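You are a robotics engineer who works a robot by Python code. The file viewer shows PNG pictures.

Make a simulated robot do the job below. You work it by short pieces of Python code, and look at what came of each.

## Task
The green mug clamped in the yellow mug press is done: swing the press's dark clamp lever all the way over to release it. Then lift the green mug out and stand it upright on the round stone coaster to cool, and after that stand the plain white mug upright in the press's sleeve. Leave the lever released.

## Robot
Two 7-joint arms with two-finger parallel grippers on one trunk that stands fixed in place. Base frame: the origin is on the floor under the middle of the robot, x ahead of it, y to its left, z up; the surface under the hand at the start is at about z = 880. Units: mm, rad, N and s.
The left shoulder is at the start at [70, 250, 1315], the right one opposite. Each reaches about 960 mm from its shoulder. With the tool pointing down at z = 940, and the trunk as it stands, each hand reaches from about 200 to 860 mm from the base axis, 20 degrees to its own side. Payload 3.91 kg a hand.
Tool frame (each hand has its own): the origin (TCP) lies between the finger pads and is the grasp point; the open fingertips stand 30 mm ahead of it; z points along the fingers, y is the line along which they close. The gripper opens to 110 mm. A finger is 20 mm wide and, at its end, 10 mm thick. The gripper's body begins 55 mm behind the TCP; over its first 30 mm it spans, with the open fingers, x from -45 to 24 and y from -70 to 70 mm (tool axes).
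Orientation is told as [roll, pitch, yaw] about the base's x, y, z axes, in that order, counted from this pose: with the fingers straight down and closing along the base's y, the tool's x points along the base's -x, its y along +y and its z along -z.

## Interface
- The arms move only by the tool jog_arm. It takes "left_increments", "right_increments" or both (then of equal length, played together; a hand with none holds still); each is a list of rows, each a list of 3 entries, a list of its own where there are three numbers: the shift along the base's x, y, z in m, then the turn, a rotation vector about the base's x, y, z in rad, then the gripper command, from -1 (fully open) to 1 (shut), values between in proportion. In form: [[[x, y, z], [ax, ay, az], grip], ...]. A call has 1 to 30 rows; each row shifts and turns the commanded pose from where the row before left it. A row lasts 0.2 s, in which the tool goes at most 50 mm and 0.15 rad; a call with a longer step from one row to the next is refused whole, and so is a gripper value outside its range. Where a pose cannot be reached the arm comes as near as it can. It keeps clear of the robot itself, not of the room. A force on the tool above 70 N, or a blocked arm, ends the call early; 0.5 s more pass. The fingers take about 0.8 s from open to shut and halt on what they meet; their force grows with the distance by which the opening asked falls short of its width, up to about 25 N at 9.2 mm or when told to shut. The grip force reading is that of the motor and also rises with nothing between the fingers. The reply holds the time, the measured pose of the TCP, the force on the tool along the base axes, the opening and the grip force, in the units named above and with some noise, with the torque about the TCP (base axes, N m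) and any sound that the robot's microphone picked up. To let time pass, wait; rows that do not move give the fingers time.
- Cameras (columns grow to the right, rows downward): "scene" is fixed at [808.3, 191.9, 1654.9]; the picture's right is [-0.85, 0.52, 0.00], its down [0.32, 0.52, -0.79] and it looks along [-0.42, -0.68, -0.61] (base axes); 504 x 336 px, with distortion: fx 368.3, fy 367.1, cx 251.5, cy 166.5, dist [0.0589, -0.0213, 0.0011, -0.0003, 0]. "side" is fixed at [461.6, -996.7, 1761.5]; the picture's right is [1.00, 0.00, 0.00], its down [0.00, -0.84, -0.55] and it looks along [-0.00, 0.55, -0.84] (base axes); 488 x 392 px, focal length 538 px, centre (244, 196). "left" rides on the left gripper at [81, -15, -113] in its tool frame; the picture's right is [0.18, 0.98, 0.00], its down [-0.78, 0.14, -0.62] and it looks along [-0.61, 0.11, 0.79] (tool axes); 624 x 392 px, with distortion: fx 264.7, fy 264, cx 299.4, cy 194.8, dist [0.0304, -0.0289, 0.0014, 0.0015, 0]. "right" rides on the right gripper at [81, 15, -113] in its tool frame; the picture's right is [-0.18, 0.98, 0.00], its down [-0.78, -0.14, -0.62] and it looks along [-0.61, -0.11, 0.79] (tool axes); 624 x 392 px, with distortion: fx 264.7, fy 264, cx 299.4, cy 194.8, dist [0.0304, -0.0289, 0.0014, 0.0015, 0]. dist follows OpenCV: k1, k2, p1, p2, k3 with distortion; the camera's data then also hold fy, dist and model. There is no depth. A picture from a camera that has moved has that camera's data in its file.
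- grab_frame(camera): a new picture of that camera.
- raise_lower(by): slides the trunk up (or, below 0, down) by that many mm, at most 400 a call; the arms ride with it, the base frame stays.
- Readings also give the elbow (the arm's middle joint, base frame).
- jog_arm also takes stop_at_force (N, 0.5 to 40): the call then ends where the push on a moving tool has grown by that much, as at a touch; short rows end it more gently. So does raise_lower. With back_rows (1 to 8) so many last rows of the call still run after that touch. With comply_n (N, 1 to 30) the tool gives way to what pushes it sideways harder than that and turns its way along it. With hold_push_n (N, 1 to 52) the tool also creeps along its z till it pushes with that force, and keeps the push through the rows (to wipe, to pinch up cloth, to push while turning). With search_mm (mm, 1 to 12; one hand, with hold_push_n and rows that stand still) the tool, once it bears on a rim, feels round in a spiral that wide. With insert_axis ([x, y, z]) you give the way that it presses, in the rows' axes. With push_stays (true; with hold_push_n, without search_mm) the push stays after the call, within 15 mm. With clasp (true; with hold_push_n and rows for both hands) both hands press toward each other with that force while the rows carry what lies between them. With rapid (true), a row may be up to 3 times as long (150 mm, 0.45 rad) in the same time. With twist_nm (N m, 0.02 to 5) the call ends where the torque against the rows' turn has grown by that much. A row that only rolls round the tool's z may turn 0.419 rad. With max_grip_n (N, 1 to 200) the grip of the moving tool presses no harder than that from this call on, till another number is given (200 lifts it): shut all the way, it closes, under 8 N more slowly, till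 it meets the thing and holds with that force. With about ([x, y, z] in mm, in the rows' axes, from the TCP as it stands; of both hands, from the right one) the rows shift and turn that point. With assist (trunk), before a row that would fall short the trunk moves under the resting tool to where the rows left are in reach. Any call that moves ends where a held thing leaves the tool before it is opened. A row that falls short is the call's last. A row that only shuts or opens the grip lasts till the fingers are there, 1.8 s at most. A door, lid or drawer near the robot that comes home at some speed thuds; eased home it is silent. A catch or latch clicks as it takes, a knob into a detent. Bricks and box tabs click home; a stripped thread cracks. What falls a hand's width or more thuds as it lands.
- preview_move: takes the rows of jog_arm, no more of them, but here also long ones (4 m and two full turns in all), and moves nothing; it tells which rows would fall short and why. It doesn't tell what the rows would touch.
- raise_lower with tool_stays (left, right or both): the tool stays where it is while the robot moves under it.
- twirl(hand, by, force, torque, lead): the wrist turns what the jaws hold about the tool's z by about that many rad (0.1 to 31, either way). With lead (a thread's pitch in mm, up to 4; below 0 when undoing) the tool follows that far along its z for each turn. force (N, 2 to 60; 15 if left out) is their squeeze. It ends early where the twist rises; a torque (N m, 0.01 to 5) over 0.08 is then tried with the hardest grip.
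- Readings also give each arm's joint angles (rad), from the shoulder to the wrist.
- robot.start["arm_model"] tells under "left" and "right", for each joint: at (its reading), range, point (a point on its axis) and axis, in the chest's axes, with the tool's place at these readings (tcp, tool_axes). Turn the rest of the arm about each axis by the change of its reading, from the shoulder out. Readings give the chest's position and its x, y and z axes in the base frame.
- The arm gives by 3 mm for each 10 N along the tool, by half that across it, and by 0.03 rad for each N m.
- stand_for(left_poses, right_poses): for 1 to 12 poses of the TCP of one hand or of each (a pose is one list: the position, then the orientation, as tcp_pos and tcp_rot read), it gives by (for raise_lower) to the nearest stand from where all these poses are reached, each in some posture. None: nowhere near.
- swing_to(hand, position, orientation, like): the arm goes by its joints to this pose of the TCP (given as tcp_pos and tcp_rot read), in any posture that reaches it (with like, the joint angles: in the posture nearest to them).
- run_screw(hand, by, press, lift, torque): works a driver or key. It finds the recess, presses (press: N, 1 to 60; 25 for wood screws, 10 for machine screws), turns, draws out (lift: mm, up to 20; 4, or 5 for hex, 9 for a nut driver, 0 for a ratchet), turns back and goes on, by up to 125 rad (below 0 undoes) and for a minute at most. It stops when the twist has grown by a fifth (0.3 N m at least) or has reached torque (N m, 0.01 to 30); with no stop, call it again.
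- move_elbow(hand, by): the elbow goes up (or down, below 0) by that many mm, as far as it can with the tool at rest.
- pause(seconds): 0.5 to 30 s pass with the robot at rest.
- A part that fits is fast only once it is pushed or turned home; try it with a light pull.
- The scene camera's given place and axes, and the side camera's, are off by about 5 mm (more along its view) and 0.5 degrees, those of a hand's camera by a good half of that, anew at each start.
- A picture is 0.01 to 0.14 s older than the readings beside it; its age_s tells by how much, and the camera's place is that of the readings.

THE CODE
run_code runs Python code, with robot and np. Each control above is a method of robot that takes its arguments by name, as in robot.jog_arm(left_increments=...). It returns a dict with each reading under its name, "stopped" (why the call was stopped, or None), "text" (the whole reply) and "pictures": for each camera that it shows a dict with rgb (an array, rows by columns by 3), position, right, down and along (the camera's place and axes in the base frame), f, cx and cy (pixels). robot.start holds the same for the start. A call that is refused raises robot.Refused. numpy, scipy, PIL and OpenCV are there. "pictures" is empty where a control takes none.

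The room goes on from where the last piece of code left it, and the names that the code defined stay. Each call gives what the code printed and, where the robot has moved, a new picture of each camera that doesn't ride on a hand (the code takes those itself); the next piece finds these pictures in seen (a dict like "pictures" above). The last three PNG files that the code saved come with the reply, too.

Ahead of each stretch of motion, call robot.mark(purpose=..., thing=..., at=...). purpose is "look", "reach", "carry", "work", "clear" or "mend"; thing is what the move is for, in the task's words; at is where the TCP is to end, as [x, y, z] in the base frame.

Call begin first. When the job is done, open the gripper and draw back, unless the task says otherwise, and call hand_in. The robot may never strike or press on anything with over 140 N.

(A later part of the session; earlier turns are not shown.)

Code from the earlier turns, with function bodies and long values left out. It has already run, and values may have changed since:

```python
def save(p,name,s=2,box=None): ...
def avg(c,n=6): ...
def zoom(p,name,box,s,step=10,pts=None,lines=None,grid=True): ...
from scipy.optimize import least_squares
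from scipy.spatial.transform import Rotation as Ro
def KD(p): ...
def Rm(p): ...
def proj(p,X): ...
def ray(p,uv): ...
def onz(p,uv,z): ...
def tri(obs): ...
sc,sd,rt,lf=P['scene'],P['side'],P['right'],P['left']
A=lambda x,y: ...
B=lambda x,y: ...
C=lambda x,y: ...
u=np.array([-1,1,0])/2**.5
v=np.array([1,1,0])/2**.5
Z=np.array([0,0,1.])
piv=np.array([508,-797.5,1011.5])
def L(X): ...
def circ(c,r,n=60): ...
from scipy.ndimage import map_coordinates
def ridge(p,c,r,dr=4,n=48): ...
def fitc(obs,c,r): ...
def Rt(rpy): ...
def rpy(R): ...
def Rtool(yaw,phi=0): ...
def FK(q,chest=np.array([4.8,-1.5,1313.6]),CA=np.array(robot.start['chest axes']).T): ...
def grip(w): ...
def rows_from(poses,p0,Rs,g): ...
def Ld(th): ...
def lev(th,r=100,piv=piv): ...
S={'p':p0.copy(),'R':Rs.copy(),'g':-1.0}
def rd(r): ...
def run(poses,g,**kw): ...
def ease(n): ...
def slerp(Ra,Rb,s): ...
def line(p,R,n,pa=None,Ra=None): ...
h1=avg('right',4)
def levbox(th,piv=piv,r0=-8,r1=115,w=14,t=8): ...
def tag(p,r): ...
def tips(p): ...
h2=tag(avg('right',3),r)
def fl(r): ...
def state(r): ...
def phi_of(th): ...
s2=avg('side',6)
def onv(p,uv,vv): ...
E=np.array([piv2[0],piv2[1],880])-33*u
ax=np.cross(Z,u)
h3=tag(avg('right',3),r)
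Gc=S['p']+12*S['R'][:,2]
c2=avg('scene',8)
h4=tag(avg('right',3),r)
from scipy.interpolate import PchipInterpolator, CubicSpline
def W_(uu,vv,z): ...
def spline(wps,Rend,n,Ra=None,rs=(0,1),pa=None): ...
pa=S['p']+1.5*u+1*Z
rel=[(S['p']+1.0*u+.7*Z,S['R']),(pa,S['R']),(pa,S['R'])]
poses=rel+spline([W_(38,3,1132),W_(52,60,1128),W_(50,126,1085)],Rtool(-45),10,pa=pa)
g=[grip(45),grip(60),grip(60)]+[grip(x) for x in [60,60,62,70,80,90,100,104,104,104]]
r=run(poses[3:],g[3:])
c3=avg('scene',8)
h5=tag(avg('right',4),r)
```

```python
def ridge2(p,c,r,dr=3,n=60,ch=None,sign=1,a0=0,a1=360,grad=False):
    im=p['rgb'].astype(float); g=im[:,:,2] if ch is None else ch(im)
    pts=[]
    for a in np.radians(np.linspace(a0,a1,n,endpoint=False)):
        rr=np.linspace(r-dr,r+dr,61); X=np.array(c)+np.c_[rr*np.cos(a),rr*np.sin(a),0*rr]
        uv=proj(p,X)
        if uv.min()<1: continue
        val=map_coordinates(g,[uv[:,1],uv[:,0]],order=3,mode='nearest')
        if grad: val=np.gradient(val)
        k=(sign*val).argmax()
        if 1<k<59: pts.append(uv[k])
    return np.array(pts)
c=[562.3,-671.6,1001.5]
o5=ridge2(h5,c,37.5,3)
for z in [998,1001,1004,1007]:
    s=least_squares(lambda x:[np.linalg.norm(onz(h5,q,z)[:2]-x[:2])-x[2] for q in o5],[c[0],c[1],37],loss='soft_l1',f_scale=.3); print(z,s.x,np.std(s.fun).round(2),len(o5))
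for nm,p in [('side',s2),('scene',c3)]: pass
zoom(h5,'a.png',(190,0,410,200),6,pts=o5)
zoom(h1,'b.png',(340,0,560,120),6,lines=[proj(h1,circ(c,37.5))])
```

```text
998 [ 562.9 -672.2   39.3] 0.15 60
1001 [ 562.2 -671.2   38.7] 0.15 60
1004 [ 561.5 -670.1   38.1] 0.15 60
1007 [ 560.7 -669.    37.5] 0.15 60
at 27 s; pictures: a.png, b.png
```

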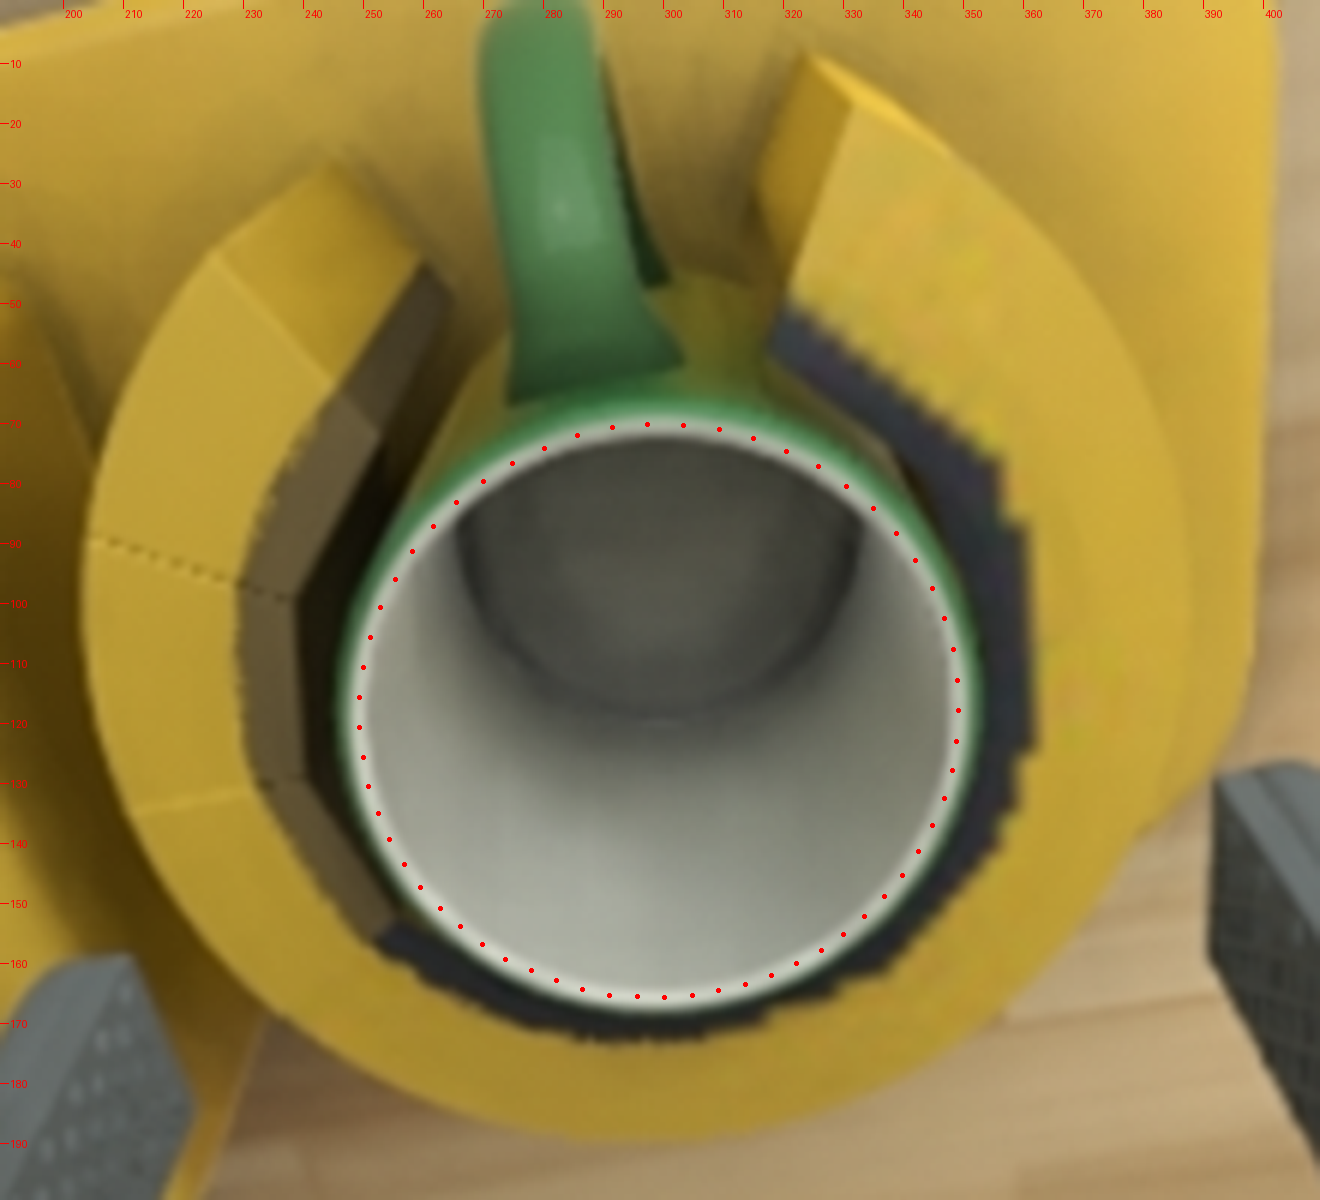

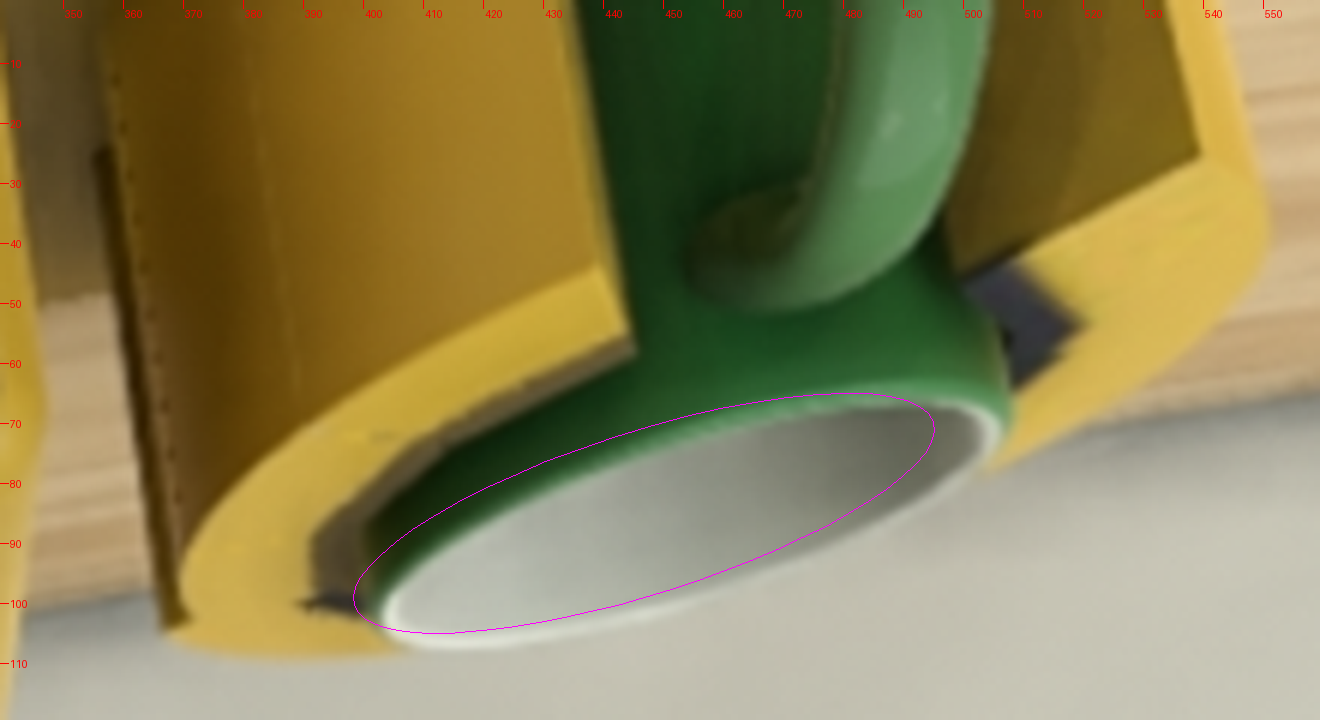

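```python
H1=lambda x,y:(340+x/6-.5,y/6-.5); H5=lambda x,y:(190+x/6-.5,y/6-.5); F2=lambda x,y:(x/2-.5,y/2-.5); H2=lambda x,y:(200+x/5-.5,60+y/5-.5)
cams={'sc':sc,'sd':sd,'rt':rt,'h1':h1,'h2':h2,'h4':h4,'h5':h5}
feats={
'b_out':{'rt':B(928,628),'sd':C(717,92),'h1':H1(1203,155),'h5':H5(856,101)},
'b_in':{'rt':B(868,658),'h1':H1(963,277),'h5':H5(766,350)},
'a_out':{'rt':B(724,498),'sd':C(522,264),'h1':H1(598,267),'sc':A(578,437)},
'd1':{'h1':(220+173/5-.5,60+110/5-.5),'h2':H2(171,269),'rt':B(243,190),'h5':F2(146,154)},
'd2':{'h1':(220+598/5-.5,60+29/5-.5),'h2':H2(755,162),'rt':B(483,344)},
'd3':{'h1':F2(504,116),'h2':H2(150,104),'rt':B(270,182)},
'pin':{'rt':B(284,700),'h4':F2(647,175),'sc':A(378,243)},
'pAr':{'sc':A(348,215),'rt':B(243,742),'sd':C(712,880)},
'pAf':{'sc':A(413,218),'rt':B(273,668),'sd':C(612,780)},
'pBr':{'sc':A(385,172),'rt':B(106,672),'sd':C(588,1015)},
'step':{'rt':B(478,713),'sd':C(742,670),'h1':H1(163,630)},
'card':{'rt':B(221,106),'h5':F2(77,198),'sc':A(697,402)},
'paper':{'h1':F2(171,45),'h4':F2(210,30),'h5':F2(77,235),'sc':A(735,250)},
'paper2':{'h1':F2(28,98),'h4':F2(74,81),'sc':A(787,147)},
'tile':{'rt':(150+732/4-.5,110+332/4-.5),'h5':F2(1191,174),'sd':(340+527/5-.5,200+132/5-.5)},
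'sock1':{'rt':(42/4-.5,80+470/4-.5),'h1':(220+200/5-.5,60+699/5-.5),'sc':(557/5-.5,481/5-.5)},
'sock2':{'rt':(228/4-.5,80+547/4-.5),'h1':(220+385/5-.5,60+672/5-.5),'sc':(491/5-.5,535/5-.5)},
}
for k,f in feats.items():
    X,e=tri([(cams[c],uv) for c,uv in f.items()]); print(k,L(X),e)
```

```text
b_out [112.4 161.1 991.1] [[0.9, 0.7], [-1.1, -2.5], [-7.1, -0.7], [0.4, 4.1]]
b_in [ 94.5 149.  993.4] [[-0.4, 0.6], [-1.6, 0.3], [1.0, -2.9]]
a_out [111.2  98.4 992.1] [[0.6, 1.2], [0.1, -1.4], [-5.1, 0.2], [0.3, 0.1]]
d1 [114.  -27.5 995.8] [[-0.3, 0.6], [-0.2, -1.0], [0.8, 0.2], [-1.0, 0.7]]
d2 [114.4  32.9 996.4] [[-1.1, 1.1], [-1.4, 0.5], [1.2, 0.3]]
d3 [112.4 -28.3 977.4] [[-1.4, 1.2], [-0.6, -0.2], [1.1, 0.6]]
pin [   1.7   22.8 1014.4] [[1.3, 0.6], [-1.6, 1.3], [0.3, -0.1]]
pAr [ -13.1   17.9 1021.8] [[-0.1, -0.0], [0.7, 0.7], [-1.1, 0.3]]
pAf [  14.    18.3 1023.8] [[-0.2, 0.2], [-0.2, 0.5], [-1.2, -0.3]]
pBr [ -13.5  -17.7 1021. ] [[-0.2, -0.2], [1.2, 0.6], [-1.2, 0.4]]
step [ 15.   64.2 992. ] [[0.9, 0.5], [0.1, -0.7], [-2.3, 0.3]]
card [100.4 -73.7 926.1] [[-6.5, -1.7], [49.2, -17.2], [2.1, -9.9]]
paper [  69.2 -196.9  881.2] [[1.5, 0.5], [0.0, 1.5], [1.5, -0.1], [0.8, -0.2]]
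paper2 [  64.3 -292.   880.9] [[2.1, -0.5], [-0.2, 1.0], [0.6, -0.1]]
tile [-12.1 447.8 893.5] [[0.6, 0.2], [-4.4, 2.0], [-0.2, -1.5]]
sock1 [-272.1 -136.8 1060.2] [[1.1, -0.2], [0.0, -0.7], [-0.0, -0.9]]
sock2 [-273.8  -54.8 1060. ] [[1.7, -0.4], [-0.3, -0.5], [-0.2, -1.0]]
at 27 s; pictures: none, as the robot has not moved
```

```python
feats.pop('card'); feats['b_in'].pop('h5')
def adj(p,x,hand):
    q=dict(p); M=Rm(p); U,_,Vt=np.linalg.svd(M); M=U@Vt
    q['position']=p['position']+M.T@x[:3]
    M2=Ro.from_rotvec(x[3:6]).as_matrix()@M
    q['right'],q['down'],q['along']=M2; return q
hands=['rt','h1','h2','h4','h5']
names=list(feats); X0=np.array([tri([(cams[c],uv) for c,uv in feats[k].items()])[0] for k in names])
tipobs=[('h1',1,-1,(245.5,152.8)),('h1',-1,-1,(255.3,179)),('h1',1,1,(352,135.5)),('rt',1,-1,(205.7,159.3)),('rt',-1,-1,(217,184.5)),('rt',1,1,(397.5,127.5)),('rt',-1,1,(396.3,158.5)),('h5',1,-1,H5(130,955)),('h5',-1,-1,H5(198,1108)),('h5',1,1,H5(1214,775)),('h5',-1,1,H5(1206,955))]
def getc(x):
    c={'sc':adj(sc,x[0:6],0),'sd':adj(sd,x[6:12],0)}
    for i,h in enumerate(hands): c[h]=adj(cams[h],x[12:18]+x[18+6*i:24+6*i],1)
    return c
nb=18+6*len(hands)+1
def res(x):
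    c=getc(x);X=x[nb:].reshape(-1,3);o=[]
    for k,Xk in zip(names,X):
        for cn,uv in feats[k].items(): o+=list((proj(c[cn],Xk)[0]-uv)/0.6)
        if k.startswith('paper'): o.append((Xk[2]-880.3)/2)
    for cn,sx,sy,uv in tipobs:
        p=cams[cn]; o+=list((proj(c[cn],p['tp']+p['tR']@np.array([10*sx,sy*(p['w']/2+x[nb-1]),30]))[0]-uv)/1.0)
    for j in(0,6): o+=list(x[j:j+3]/np.array([3.5,3.5,6]))+list(x[j+3:j+6]/0.006)
    o+=list(x[12:15]/2)+list(x[15:18]/0.004)
    for i in range(len(hands)): o+=list(x[18+6*i:21+6*i]/0.5)+list(x[21+6*i:24+6*i]/0.0015)
    return np.array(o)
x0=np.r_[np.zeros(nb),X0.ravel()]
sol=least_squares(res,x0,loss='soft_l1',x_scale=np.r_[np.tile([1,1,1,.003,.003,.003],(nb-1)//6),1,np.ones(X0.size)])
xb=sol.x; CA_=getc(xb)
for j in(0,6,12): print(xb[j:j+3].round(2).tolist(),np.degrees(xb[j+3:j+6]).round(2).tolist())
print('pad',xb[nb-1],'rms',np.std(sol.fun))
for k,Xk in zip(names,xb[nb:].reshape(-1,3)): print(k,L(Xk),[(proj(CA_[cn],Xk)[0]-uv).round(1).tolist() for cn,uv in feats[k].items()])
HC=lambda p:adj(p,xb[12:18],1); SC=lambda p:adj(p,xb[0:6],0); SD=lambda p:adj(p,xb[6:12],0)
c=[563,-670.5,1003]
print('green before',fitc([(CA_[n],ridge2(CA_[n],c,37.7,3.5)) for n in ['sd','rt','h1']],c,38))
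print('green now',fitc([(CA_['h5'],o5),(SC(c3),ridge2(SC(c3),c,37.7,4,a0=20,a1=200)),(HC(h3),ridge2(HC(h3),[562,-671.5,1003],38,2.5))],c,38))
c=[428,-452,972]
print('white',fitc([(CA_[n],ridge2(CA_[n],c,37.7,5)) for n in ['sd','sc','rt']],c,38))
```

```text
[1.61, -0.35, -1.66] [-0.04, -0.08, -0.1]
[-1.07, -1.24, 0.23] [-0.3, 0.2, 0.0]
[-1.04, -0.94, 1.51] [-0.02, -0.04, -0.03]
pad 1.7406530810044798 rms 0.532347648502897
b_out [115.4 160.  994. ] [[0.4, -0.1], [-0.2, -0.5], [-0.9, 0.1], [0.4, -0.2]]
b_in [ 95.8 147.3 993.9] [[-1.7, 0.1], [0.2, -0.1]]
a_out [115.4  97.8 995. ] [[0.2, -0.2], [0.6, 0.1], [-0.0, 0.0], [0.6, -0.2]]
d1 [114.7 -27.3 995.8] [[0.3, -0.2], [0.2, -0.4], [-0.2, 0.0], [-1.2, 0.4]]
d2 [115.   32.7 996. ] [[0.0, -0.3], [-0.1, 0.2], [0.2, 0.1]]
d3 [114.1 -27.6 978. ] [[-0.4, 0.1], [0.1, 0.0], [0.5, 0.1]]
pin [   3.8   22.4 1015.6] [[-0.1, 0.3], [-0.1, -0.1], [-0.1, 0.1]]
pAr [  -7.9   19.4 1025.6] [[0.2, -0.0], [0.1, 0.3], [-0.2, 0.1]]
pAf [  18.7   20.  1026.6] [[-0.2, 0.5], [-0.3, -0.0], [0.0, -0.1]]
pBr [  -8.4  -15.9 1025.1] [[-0.0, -0.3], [0.2, 0.1], [-0.2, 0.1]]
step [ 20.4  64.3 994. ] [[0.5, -0.9], [0.3, 0.2], [-0.1, 0.3]]
paper [  70.7 -196.3  882.4] [[-0.1, 0.1], [-0.1, 0.1], [0.3, -0.2], [0.1, 0.1]]
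paper2 [  65.5 -291.2  882. ] [[0.2, -0.5], [-0.4, 0.2], [-0.2, 0.2]]
tile [ -6.5 443.4 899.9] [[0.4, 0.1], [-0.1, 0.1], [-0.1, -0.0]]
sock1 [-267.1 -135.  1060.9] [[-0.2, -0.1], [0.4, -0.2], [-0.0, -0.0]]
sock2 [-269.8  -54.3 1060.6] [[0.1, -0.2], [-0.0, 0.0], [-0.2, -0.3]]
green before (array([ 560.7, -667.6, 1004.9,   37.1]), np.float64(1.1911971240686205))
green now (array([ 561.1, -670.8, 1004.7,   37.1]), np.float64(1.216863702377757))
white (array([ 425.6, -449.2,  974.1,   37.2]), np.float64(1.2079005226511894))
at 27 s; pictures: none, as the robot has not moved
```

```python
def fitz(p,pts,z,c0=None):
    Xs=np.array([onz(p,q,z)[:2] for q in pts]); c0=Xs.mean(0)
    s=least_squares(lambda x:np.linalg.norm(Xs-x[:2],axis=1)-x[2],[*c0,40],loss='soft_l1',f_scale=.3); return s.x,round(float(np.std(s.fun)),2)
q5=CA_['h5']
print('rim',fitz(q5,o5,1004.7))
outer=[H5(*q) for q in [(215,255),(125,400),(85,540),(88,680),(135,820),(265,1015),(440,1110),(640,1142),(850,1110),(1000,1020),(1140,830),(1190,600),(1130,365),(1040,245),(950,160),(856,101)]]
print('sleeve outer',fitz(q5,outer,994))
cs=fitz(q5,outer,994)[0]
for q in [(380,437),(296,603),(305,778),(400,915),(766,350),(890,447),(330,390),(215,255),(856,101)]:
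    X=onz(q5,H5(*q),994); d=X[:2]-cs[:2]; print(q,np.linalg.norm(d).round(1),np.degrees(np.arctan2(d[1],d[0])).round(1))
print('mug outer',fitz(q5,[H5(*q) for q in[(335,715),(983,690),(650,397),(400,510),(920,510)]],1003))
inner=[H5(*q) for q in[(458,520),(480,610),(560,690),(660,716),(760,695),(835,615),(860,530)]]
for z in(905,910,915,920,925): print('floor',z,fitz(q5,inner,z))
print('handle',L(onz(q5,H5(477,50),985)),L(onz(q5,H5(598,50),985)),L(onz(q5,H5(510,400),993)),L(onz(q5,H5(685,362),993)),L([*cs[:2],0]))
qs=SD(sd)
innerS=[C(*q) for q in[(685,392),(730,360),(790,350),(850,365),(900,405),(922,450)]]
for z in(905,910,915,920,925): print('floor side',z,fitz(qs,innerS,z))
```

```text
rim (array([ 560. , -669.8,   37.7]), 0.14)
sleeve outer (array([ 558.4, -672.6,   71.5]), 0.57)
(380, 437) 46.4 165.0
(296, 603) 45.7 -165.6
(305, 778) 45.8 -135.7
(400, 915) 45.0 -105.5
(766, 350) 47.0 105.6
(890, 447) 45.6 82.7
(330, 390) 53.7 165.8
(215, 255) 71.3 165.1
(856, 101) 72.2 105.3
mug outer (array([ 560.2, -670.1,   41.1]), 0.37)
floor 905 (array([ 561.3, -671.3,   35.6]), 0.4)
floor 910 (array([ 560.5, -670.2,   35. ]), 0.39)
floor 915 (array([ 559.7, -669. ,   34.4]), 0.38)
floor 920 (array([ 558.8, -667.8,   33.8]), 0.38)
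floor 925 (array([ 558. , -666.6,   33.2]), 0.37)
handle [126.8 120.6 985. ] [124.3 133.5 985. ] [ 93.7 116.7 993. ] [ 93.9 137.7 993. ] [ 52.7 124.    0. ]
floor side 905 (array([ 562. , -660.2,   32.4]), 0.14)
floor side 910 (array([ 561.4, -662.1,   32.2]), 0.14)
floor side 915 (array([ 560.9, -664.1,   32. ]), 0.13)
floor side 920 (array([ 560.3, -666.1,   31.8]), 0.13)
floor side 925 (array([ 559.7, -668. ,   31.6]), 0.13)
at 27 s; pictures: none, as the robot has not moved
```

```python
def meas(n=8):
    rs=[robot.grab_frame(camera='right') for i in range(n)]
    m=lambda k:np.mean([q[k] for q in rs],0)
    return m('right_tcp_pos'),Rt(m('right_tcp_rot')),m('right_contact_force'),m('right_moment')
def sync():
    p,R,F,M=meas(); S['p'],S['R']=p,R; print('sync',p,np.degrees(rpy(R)).round(2).tolist(),F,M.round(3).tolist()); return F
sync()
Gp=np.array([560.0,-669.9,1026.3])
robot.mark(purpose='reach',thing="the green mug",at=Gp.tolist())
poses=line(Gp,Rtool(-45),7)
r=run(poses,[grip(x) for x in[104,102,100,98,98,98,98]])
print(meas())
h6=tag(avg('right',4),r);q6=HC(h6)
o6=ridge2(q6,[560,-669.8,1004.7],37.7,2.5,a0=20,a1=250)
for z in(1002,1004.7,1007): print(z,fitz(q6,o6,z))
print(fitc([(q5,o5),(q6,o6)],[560,-670,1004.7],37.7))
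zoom(h6,'a.png',(170,30,450,260),4.5,pts=o6)
c4=avg('scene',6);zoom(c4,'b.png',(130,130,210,200),14)
```

```text
Traceback (most recent call last):
  File "code25", line 8, in <module>
    sync()
    ~~~~^^
  File "code25", line 7, in sync
    p,R,F,M=meas(); S['p'],S['R']=p,R; print('sync',p,np.degrees(rpy(R)).round(2).tolist(),F,M.round(3).tolist()); return F
            ~~~~^^
  File "code25", line 5, in meas
    return m('right_tcp_pos'),Rt(m('right_tcp_rot')),m('right_contact_force'),m('right_moment')
           ~^^^^^^^^^^^^^^^^^
  File "code25", line 4, in <lambda>
    m=lambda k:np.mean([q[k] for q in rs],0)
                        ~^^^
KeyError: 'right_tcp_pos'
at 27 s; pictures: none, as the robot has not moved
```

```python
mo=np.array([(p['position']-p['tp'])@p['tR'] for p in(rt,h1,h2,h3,h4,h5)]); print(mo)
mR=Ro.from_matrix([Rm(p)@p['tR'] for p in(rt,h1,h2,h3,h4,h5)]).mean().as_matrix(); mo=mo.mean(0)
def tcp_from(p):
    R=Ro.from_matrix(Rm(p).T@mR).as_matrix(); return p['position']-R@mo,R
def sync(p):
    a,R=tcp_from(p); print('sync',a,np.degrees(rpy(R)).round(2).tolist(),'was',S['p'],np.degrees(rpy(S['R'])).round(2).tolist()); S['p'],S['R']=a,R
print([robot.grab_frame(camera='right')['pictures']['right']['position'] for i in range(3)])
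sync(h5)
Gp=np.array([560.0,-669.9,1026.3])
robot.mark(purpose='reach',thing="the green mug",at=Gp.tolist())
poses=line(Gp,Rtool(-45),7)
r=run(poses,[grip(x) for x in[104,102,100,98,98,98,98]])
h6=tag(avg('right',4),r);q6=HC(h6); print(tcp_from(h6)[0])
o6=ridge2(q6,[560,-669.8,1004.7],37.7,2.5,a0=20,a1=250)
for z in(1002,1004.7,1007): print(z,fitz(q6,o6,z))
print(fitc([(q5,o5),(q6,o6)],[560,-670,1004.7],37.7))
zoom(h6,'a.png',(170,30,450,260),4.5,pts=o6)
c4=avg('scene',6);zoom(c4,'b.png',(130,130,210,200),14)
```

```text
[[  80.4   14.2 -112.1]
 [  81.8   14.6 -113.5]
 [  81.5   14.9 -112. ]
 [  79.3   14.9 -113.2]
 [  80.5   15.4 -113. ]
 [  80.5   15.  -112.5]]
[array([ 514.2, -601.1, 1197.9]), array([ 514.2, -601.1, 1197.9]), array([ 514.2, -601.1, 1197.9])]
sync [ 560.8 -669.6 1085.7] [-0.08, -0.38, -45.33] was [ 561.7 -673.  1085. ] [0.0, 0.0, -45.0]
t 29.0 pos [559.4, -672.2, 1025.4] rot [-0.004, -0.003, -0.783] F [1.3, -0.2, 1.2] M [-0.07, 0.05, 0.04] w 98.1 gf 0.0 stopped None
q [1.58, 1.293, -1.847, 1.251, -1.489, 1.316, -2.41] chest [4.2, -1.6, 1314.9]
["right joints allow a turn about the tool's z of: [5.411, -0.524]"]
[ 559.1 -672.5 1026.6]
1002 (array([ 561.8, -672.6,   39. ]), 0.12)
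1004.7 (array([ 560.8, -671.3,   38.2]), 0.12)
1007 (array([ 559.9, -670.1,   37.5]), 0.12)
(array([ 557.9, -667.1, 1012.9,   36. ]), np.float64(0.21842663845773086))
at 29 s; pictures: scene, side, a.png, b.png
```

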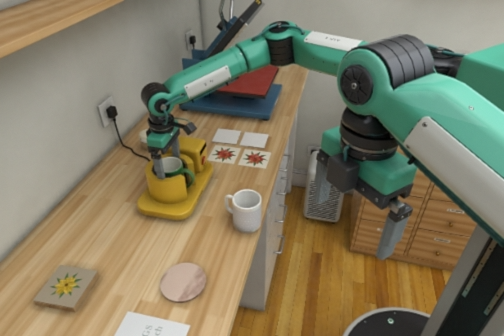

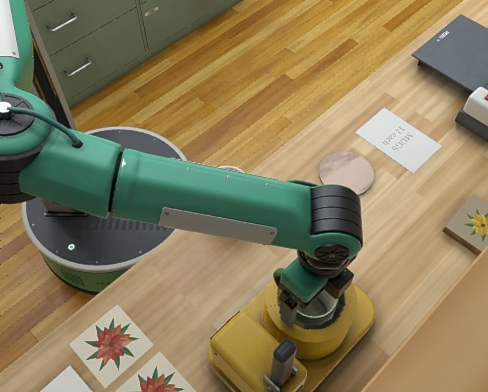

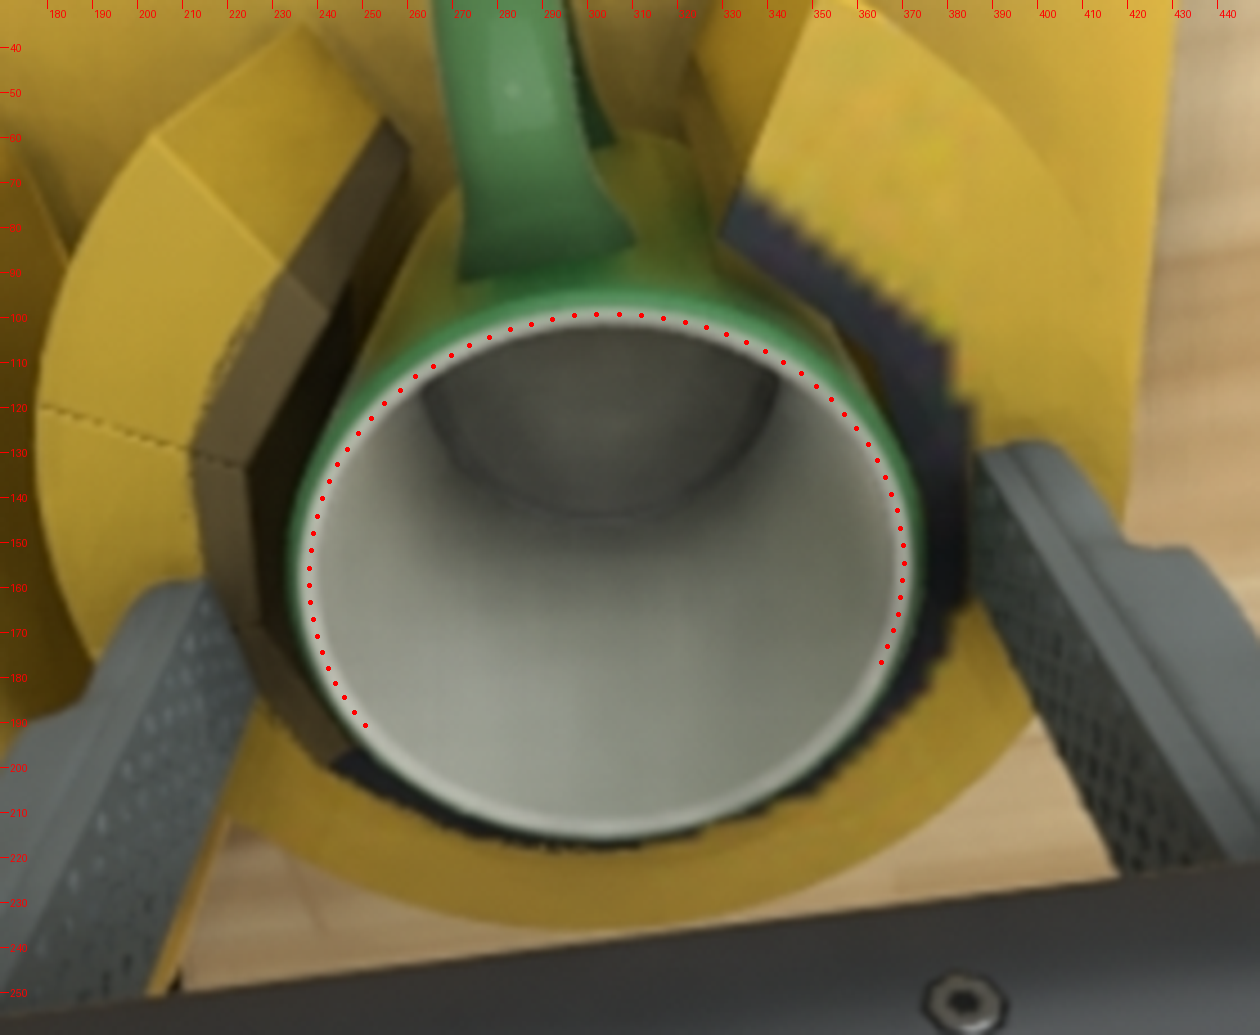

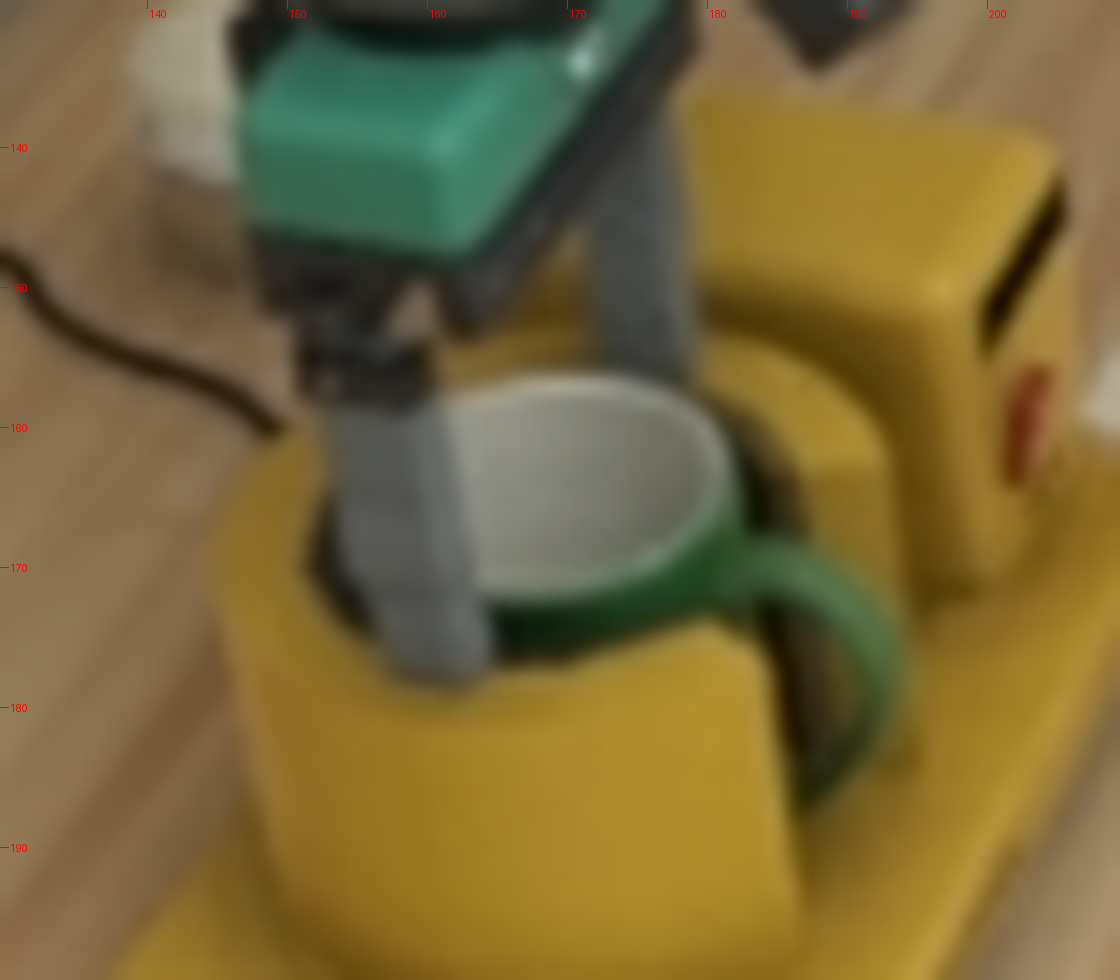

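```python
robot.mark(purpose='reach',thing="the green mug",at=Gp.tolist())
r=run([(S['p'],S['R'])]*3,[grip(84),grip(74),1])
if 74<r['right_grip_width']<86:
    robot.mark(purpose='carry',thing="the green mug",at=[660,-361,1005])
    top=S['p']+112*Z-0.7*v
    r=run(line(top,S['R'],12),1)
    h7=tag(avg('right',4),r);q7=HC(h7)
    c4=avg('scene',6);zoom(c4,'b.png',(110,80,230,220),8)
    save(h7,'a.png')
```

```text
t 30.6 pos [559.2, -672.3, 1025.4] rot [-0.002, 0.003, -0.783] F [-0.5, 0.6, 1.6] M [-0.16, 0.15, -0.06] w 77.9 gf 24.5 stopped None
q [1.578, 1.292, -1.845, 1.244, -1.484, 1.319, -2.414] chest [3.9, -1.2, 1314.9]
["right joints allow a turn about the tool's z of: [5.411, -0.524]"]
t 33.4 pos [558.5, -674.0, 1136.7] rot [0.001, 0.003, -0.784] F [0.5, -0.1, -2.8] M [-0.04, -0.03, 0.01] w 77.9 gf 25.0 stopped None
q [1.696, 1.325, -1.709, 1.278, -1.534, 1.56, -2.407] chest [6.3, -2.5, 1323.0]
["right joints allow a turn about the tool's z of: [5.411, -0.524]"]
at 33 s; pictures: scene, side, b.png, a.png
```

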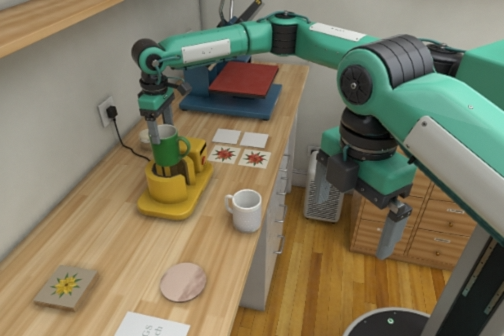

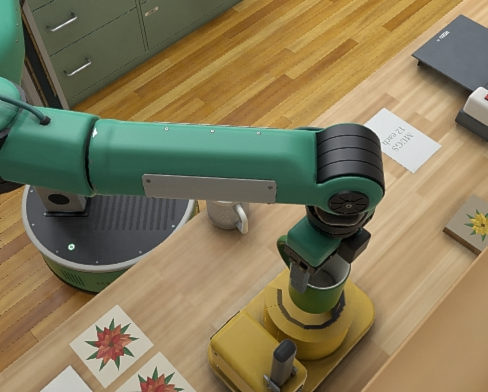

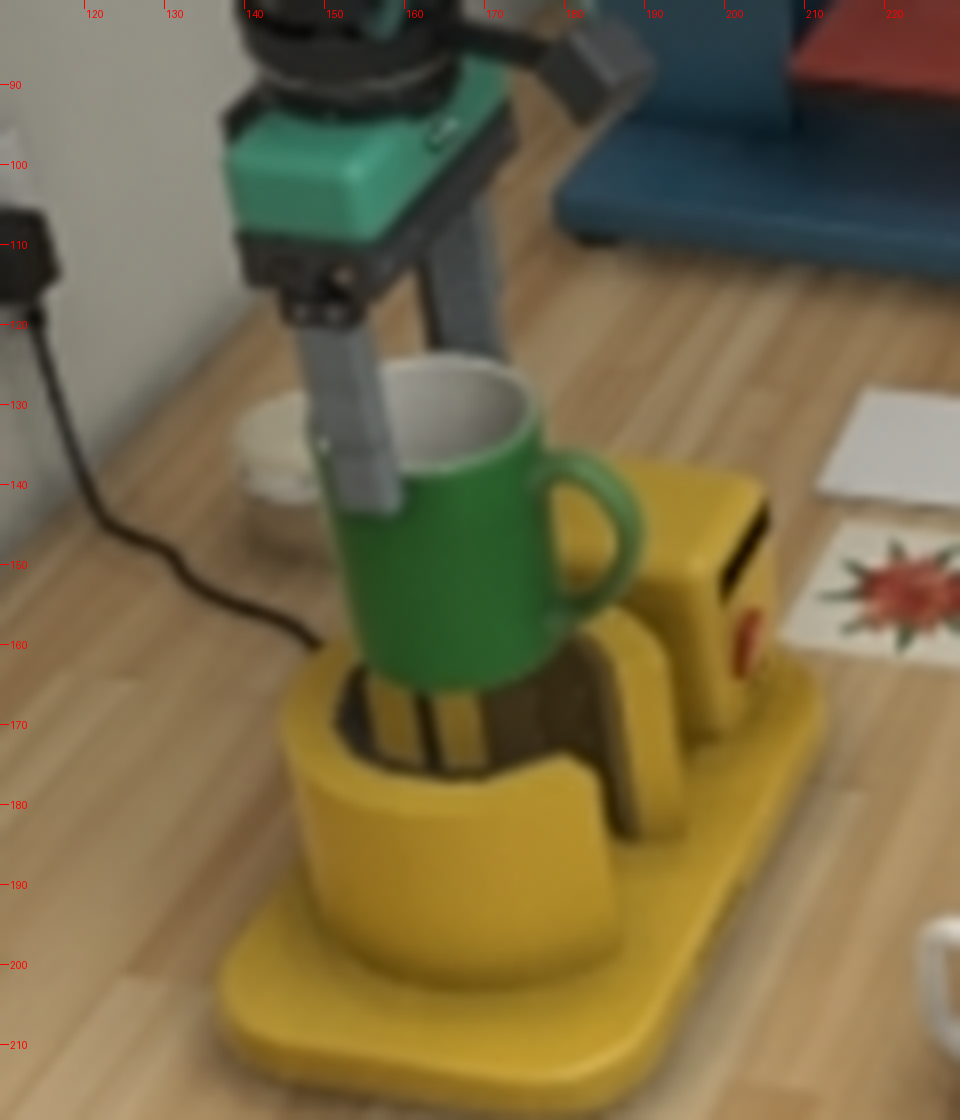

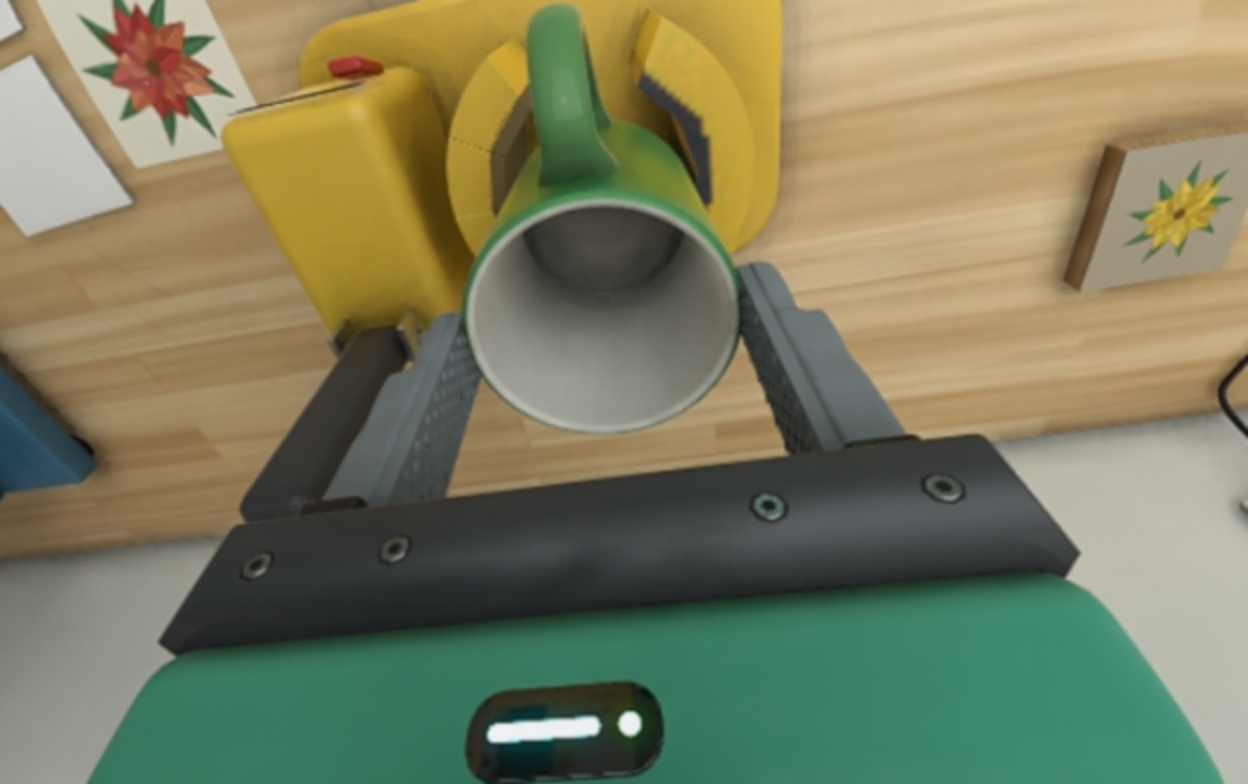

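```python
qc=SC(c4); tp,tR=tcp_from(h7); print(tp)
o7=ridge2(q7,tp-21.5*Z,38,3); print(fitz(q7,o7,tp[2]-21.5))
cc=tp-21.5*Z
zoom(c4,'a.png',(140,115,200,180),14,lines=[proj(qc,circ(cc,40.5)),proj(qc,circ(cc-95*Z,39))])
cst=[661,-361,888]
fn=lambda im:im[:,:,2]/(im[:,:,0]+20)
obs=[(CA_[n],ridge2(CA_[n],cst,55,7,ch=fn,sign=-1,grad=True)) for n in['sc','sd','rt']]
print(fitc(obs,cst,55))
for p_,o in obs: print(fitz(p_,o,888))
zoom(sd,'b.png',(305,135,390,210),10,lines=[proj(CA_['sd'],circ(fitc(obs,cst,55)[0][:3],55))])
```

```text
[ 559.7 -674.6 1137.6]
(array([ 559.9, -674.3,   37.9]), 0.13)
(array([ 658.6, -359.1,  887.9,   55. ]), np.float64(1.673429466443774))
(array([ 661.3, -360. ,   54.7]), 0.94)
(array([ 658.2, -358.9,   54.9]), 0.61)
(array([ 657.6, -359.2,   54.9]), 1.84)
at 33 s; pictures: a.png, b.png
```

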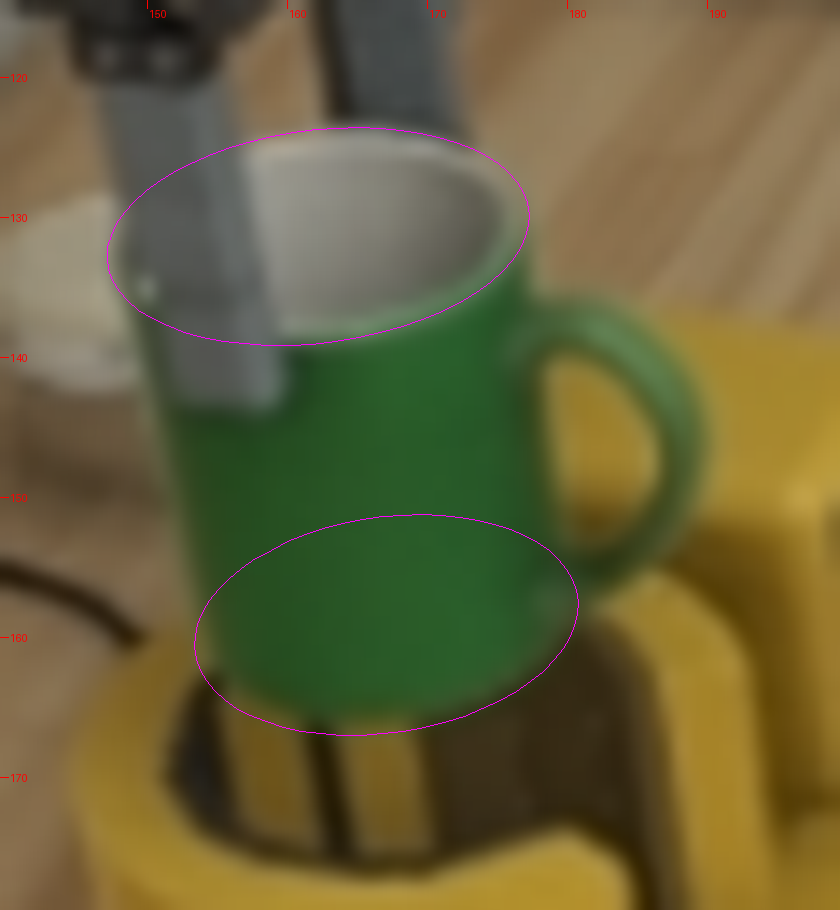

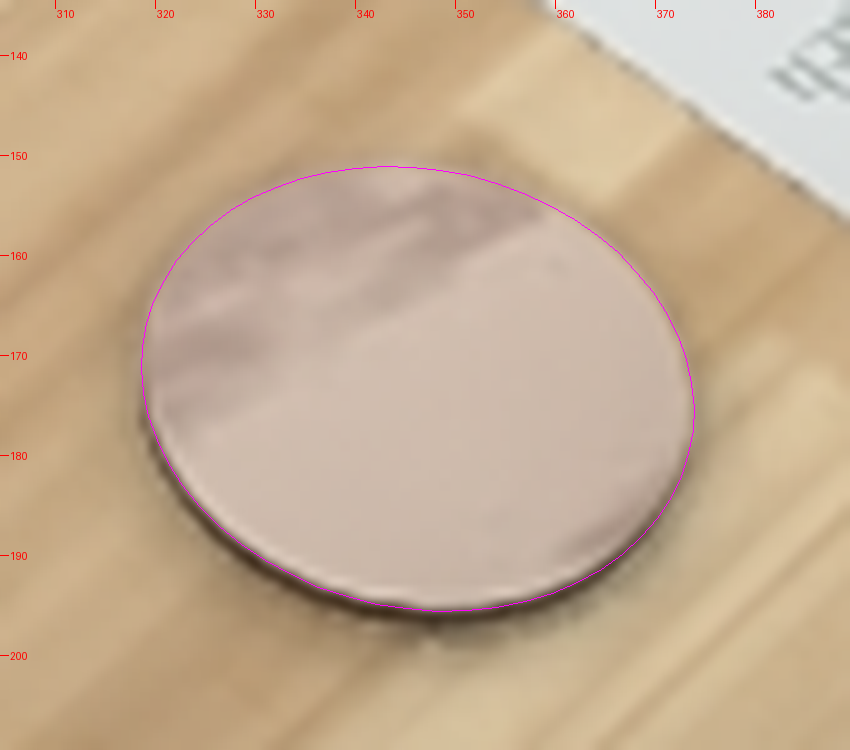

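```python
sync(h7)
Cp=np.array([659,-359.3,1001.5])
a=S['p'].copy(); d=Cp-a; d[2]=0
poses=spline([a+0.4*d+[0,0,-4],np.r_[(a+0.8*d)[:2],1085],np.r_[(a+0.98*d)[:2],1040],Cp+11*Z],Rtool(-45),18)
print(robot.preview_move(right_increments=rows_from(poses,S['p'],S['R'],1))['text'])
robot.mark(purpose='carry',thing="the green mug",at=Cp.tolist())
r=run(poses,1)
if not r['stopped'] and r['right_grip_width']>70:
    a=S['p'].copy()
    r=run([(a-2*(i+1)*Z,S['R']) for i in range(10)],1,stop_at_force=2.5)
h8=tag(avg('right',3),r);c5=avg('scene',4)
zoom(c5,'a.png',(130,200,240,320),8);save(h8,'b.png')
```

```text
sync [ 559.7 -674.6 1137.6] [0.05, 0.2, -44.93] was [ 559.5 -670.4 1138.3] [0.0, 0.0, -45.0]
every row is in reach
t 37.3 pos [659.4, -357.8, 1011.6] rot [0.003, -0.003, -0.783] F [-0.9, -0.2, -2.8] M [-0.01, -0.01, -0.03] w 77.9 gf 24.9 stopped None
q [1.497, 0.86, -1.756, 1.449, -1.595, 1.319, -1.763] chest [6.9, -0.8, 1319.8]
["right joints allow a turn about the tool's z of: [4.712, -1.222]"]
t 39.3 pos [658.0, -357.3, 1003.2] rot [0.003, -0.001, -0.783] F [-0.7, -0.5, -1.5] M [-0.03, 0.0, 0.0] w 77.9 gf 24.9 stopped stopped in row 7 (right hand): the force on the tool changed by as much as was asked; the commanded pose now lies on the row's line, as far along as the tool got
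q [1.482, 0.859, -1.758, 1.445, -1.602, 1.306, -1.763] chest [6.7, -0.7, 1319.8]
["right joints allow a turn about the tool's z of: [4.712, -1.222]", "stopped in row 7 (right hand): the force on the tool changed by as much as was asked; the commanded pose now lies on the row's line, as far along as the tool got"]
at 39 s; pictures: scene, side, a.png, b.png
```

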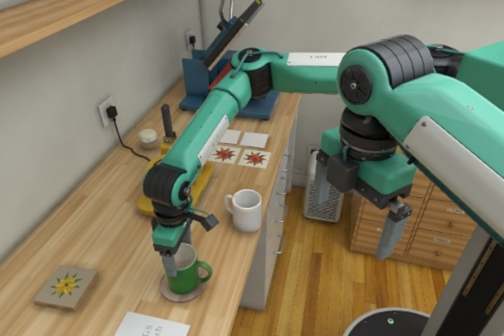

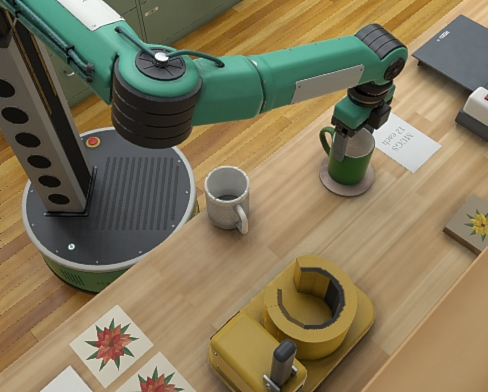

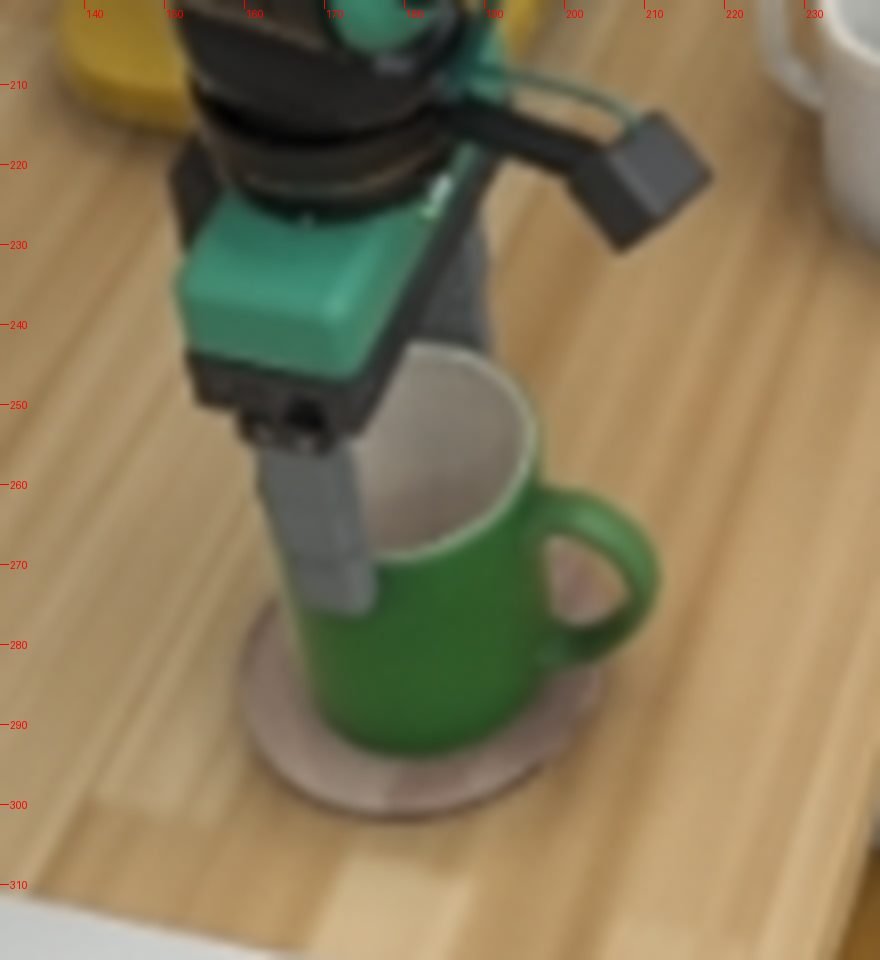

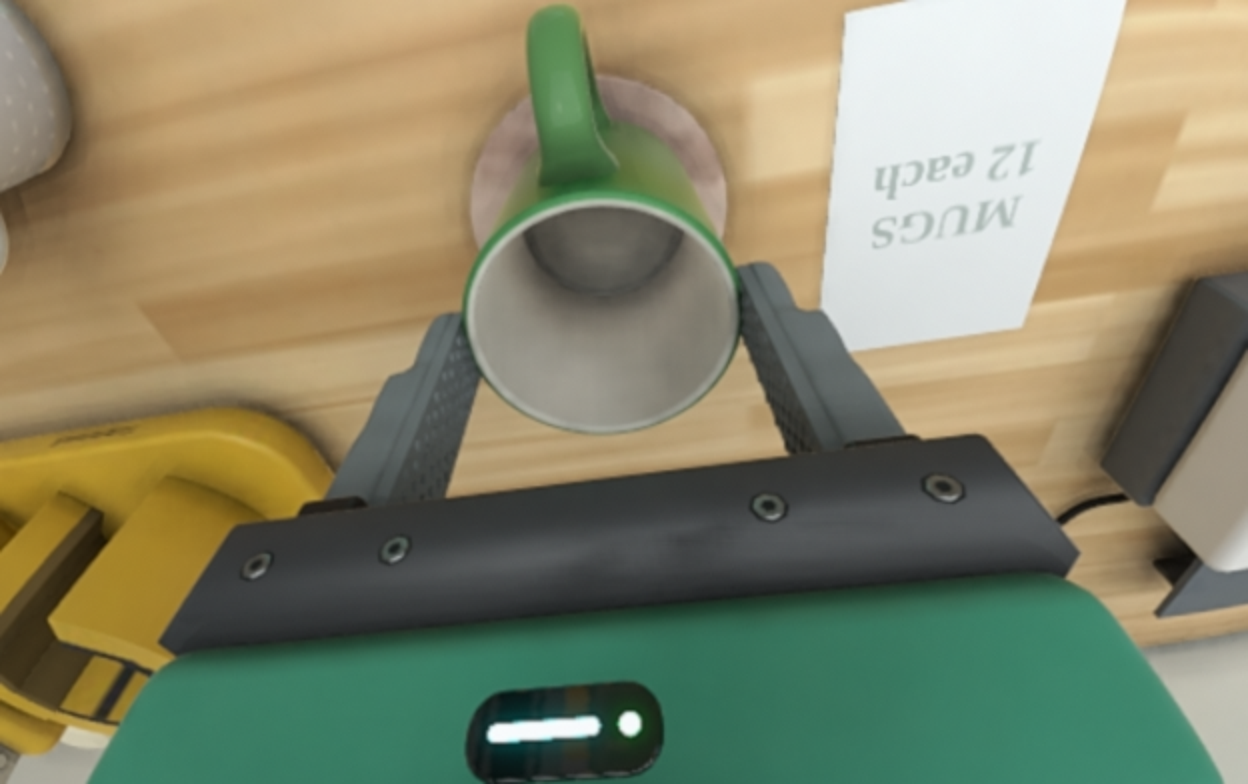

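```python
s8=avg('side',8)
hX,e=tri([(CA_['sc'],A(853,715)),(CA_['sd'],(195+598/12-.5,155+790/12-.5))]); Wc=np.array([425.6,-449.2,974.1])
hy=np.degrees(np.arctan2(*(hX-Wc)[1::-1])); print('handle',hX,e,hy)
sync(h8)
robot.mark(purpose='clear',thing="the green mug",at=(S['p']+35*Z).tolist())
a=S['p']-0.6*Z
r=run([(a,S['R']),(a,S['R'])],[grip(92),grip(104)])
pre=Wc+62*Z
poses=spline([a+28*Z,a+[-45,-17,52],np.r_[(a+0.75*(pre-a))[:2],1052],pre],Rtool(hy),13,rs=(0.15,0.95))
print(robot.preview_move(right_increments=rows_from(poses,S['p'],S['R'],grip(104)))['text'])
robot.mark(purpose='reach',thing="the plain white mug",at=(Wc+21.5*Z).tolist())
r=run(poses,grip(104))
h9=tag(avg('right',4),r);q9=HC(h9)
o9=ridge2(q9,Wc,37.5,4)
for z in(971,974,977):print(z,fitz(q9,o9,z))
zoom(h9,'a.png',(190,30,420,250),5,pts=o9)
zoom(s8,'b.png',(250,245,385,392),8,lines=[proj(SD(s8),circ([558.4,-672.6,994],71.5)),proj(SD(s8),circ([558.4,-672.6,994],45))])
```

```text
handle [ 457.6 -506.6  945.5] [[0.7, -0.2], [1.2, 0.4]] -60.88128785534663
sync [ 657.4 -358.1 1003. ] [0.15, -0.15, -44.93] was [ 658.  -357.3 1003.2] [0.17, -0.06, -44.86]
t 40.2 pos [659.7, -357.5, 1002.3] rot [0.005, -0.001, -0.785] F [0.2, 0.0, -0.6] M [0.04, 0.01, 0.02] w 103.6 gf 0.0 stopped None
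q [1.48, 0.855, -1.758, 1.438, -1.6, 1.306, -1.766] chest [6.4, -0.6, 1319.8]
["right joints allow a turn about the tool's z of: [4.712, -1.222]"]
every row is in reach
t 43.1 pos [427.0, -447.8, 1036.2] rot [-0.007, -0.003, -1.059] F [0.4, 0.3, 0.8] M [-0.03, 0.02, 0.02] w 103.6 gf 0.1 stopped None
q [1.449, 1.48, -1.731, 2.11, -1.735, 1.34, -1.431] chest [4.2, -3.5, 1327.8]
["right joints allow a turn about the tool's z of: [4.363, -1.571]"]
971 (array([ 423.9, -449.7,   39. ]), 0.37)
974 (array([ 423.5, -448.4,   38.4]), 0.36)
977 (array([ 423. , -447. ,   37.7]), 0.35)
at 43 s; pictures: scene, side, a.png, b.png
```

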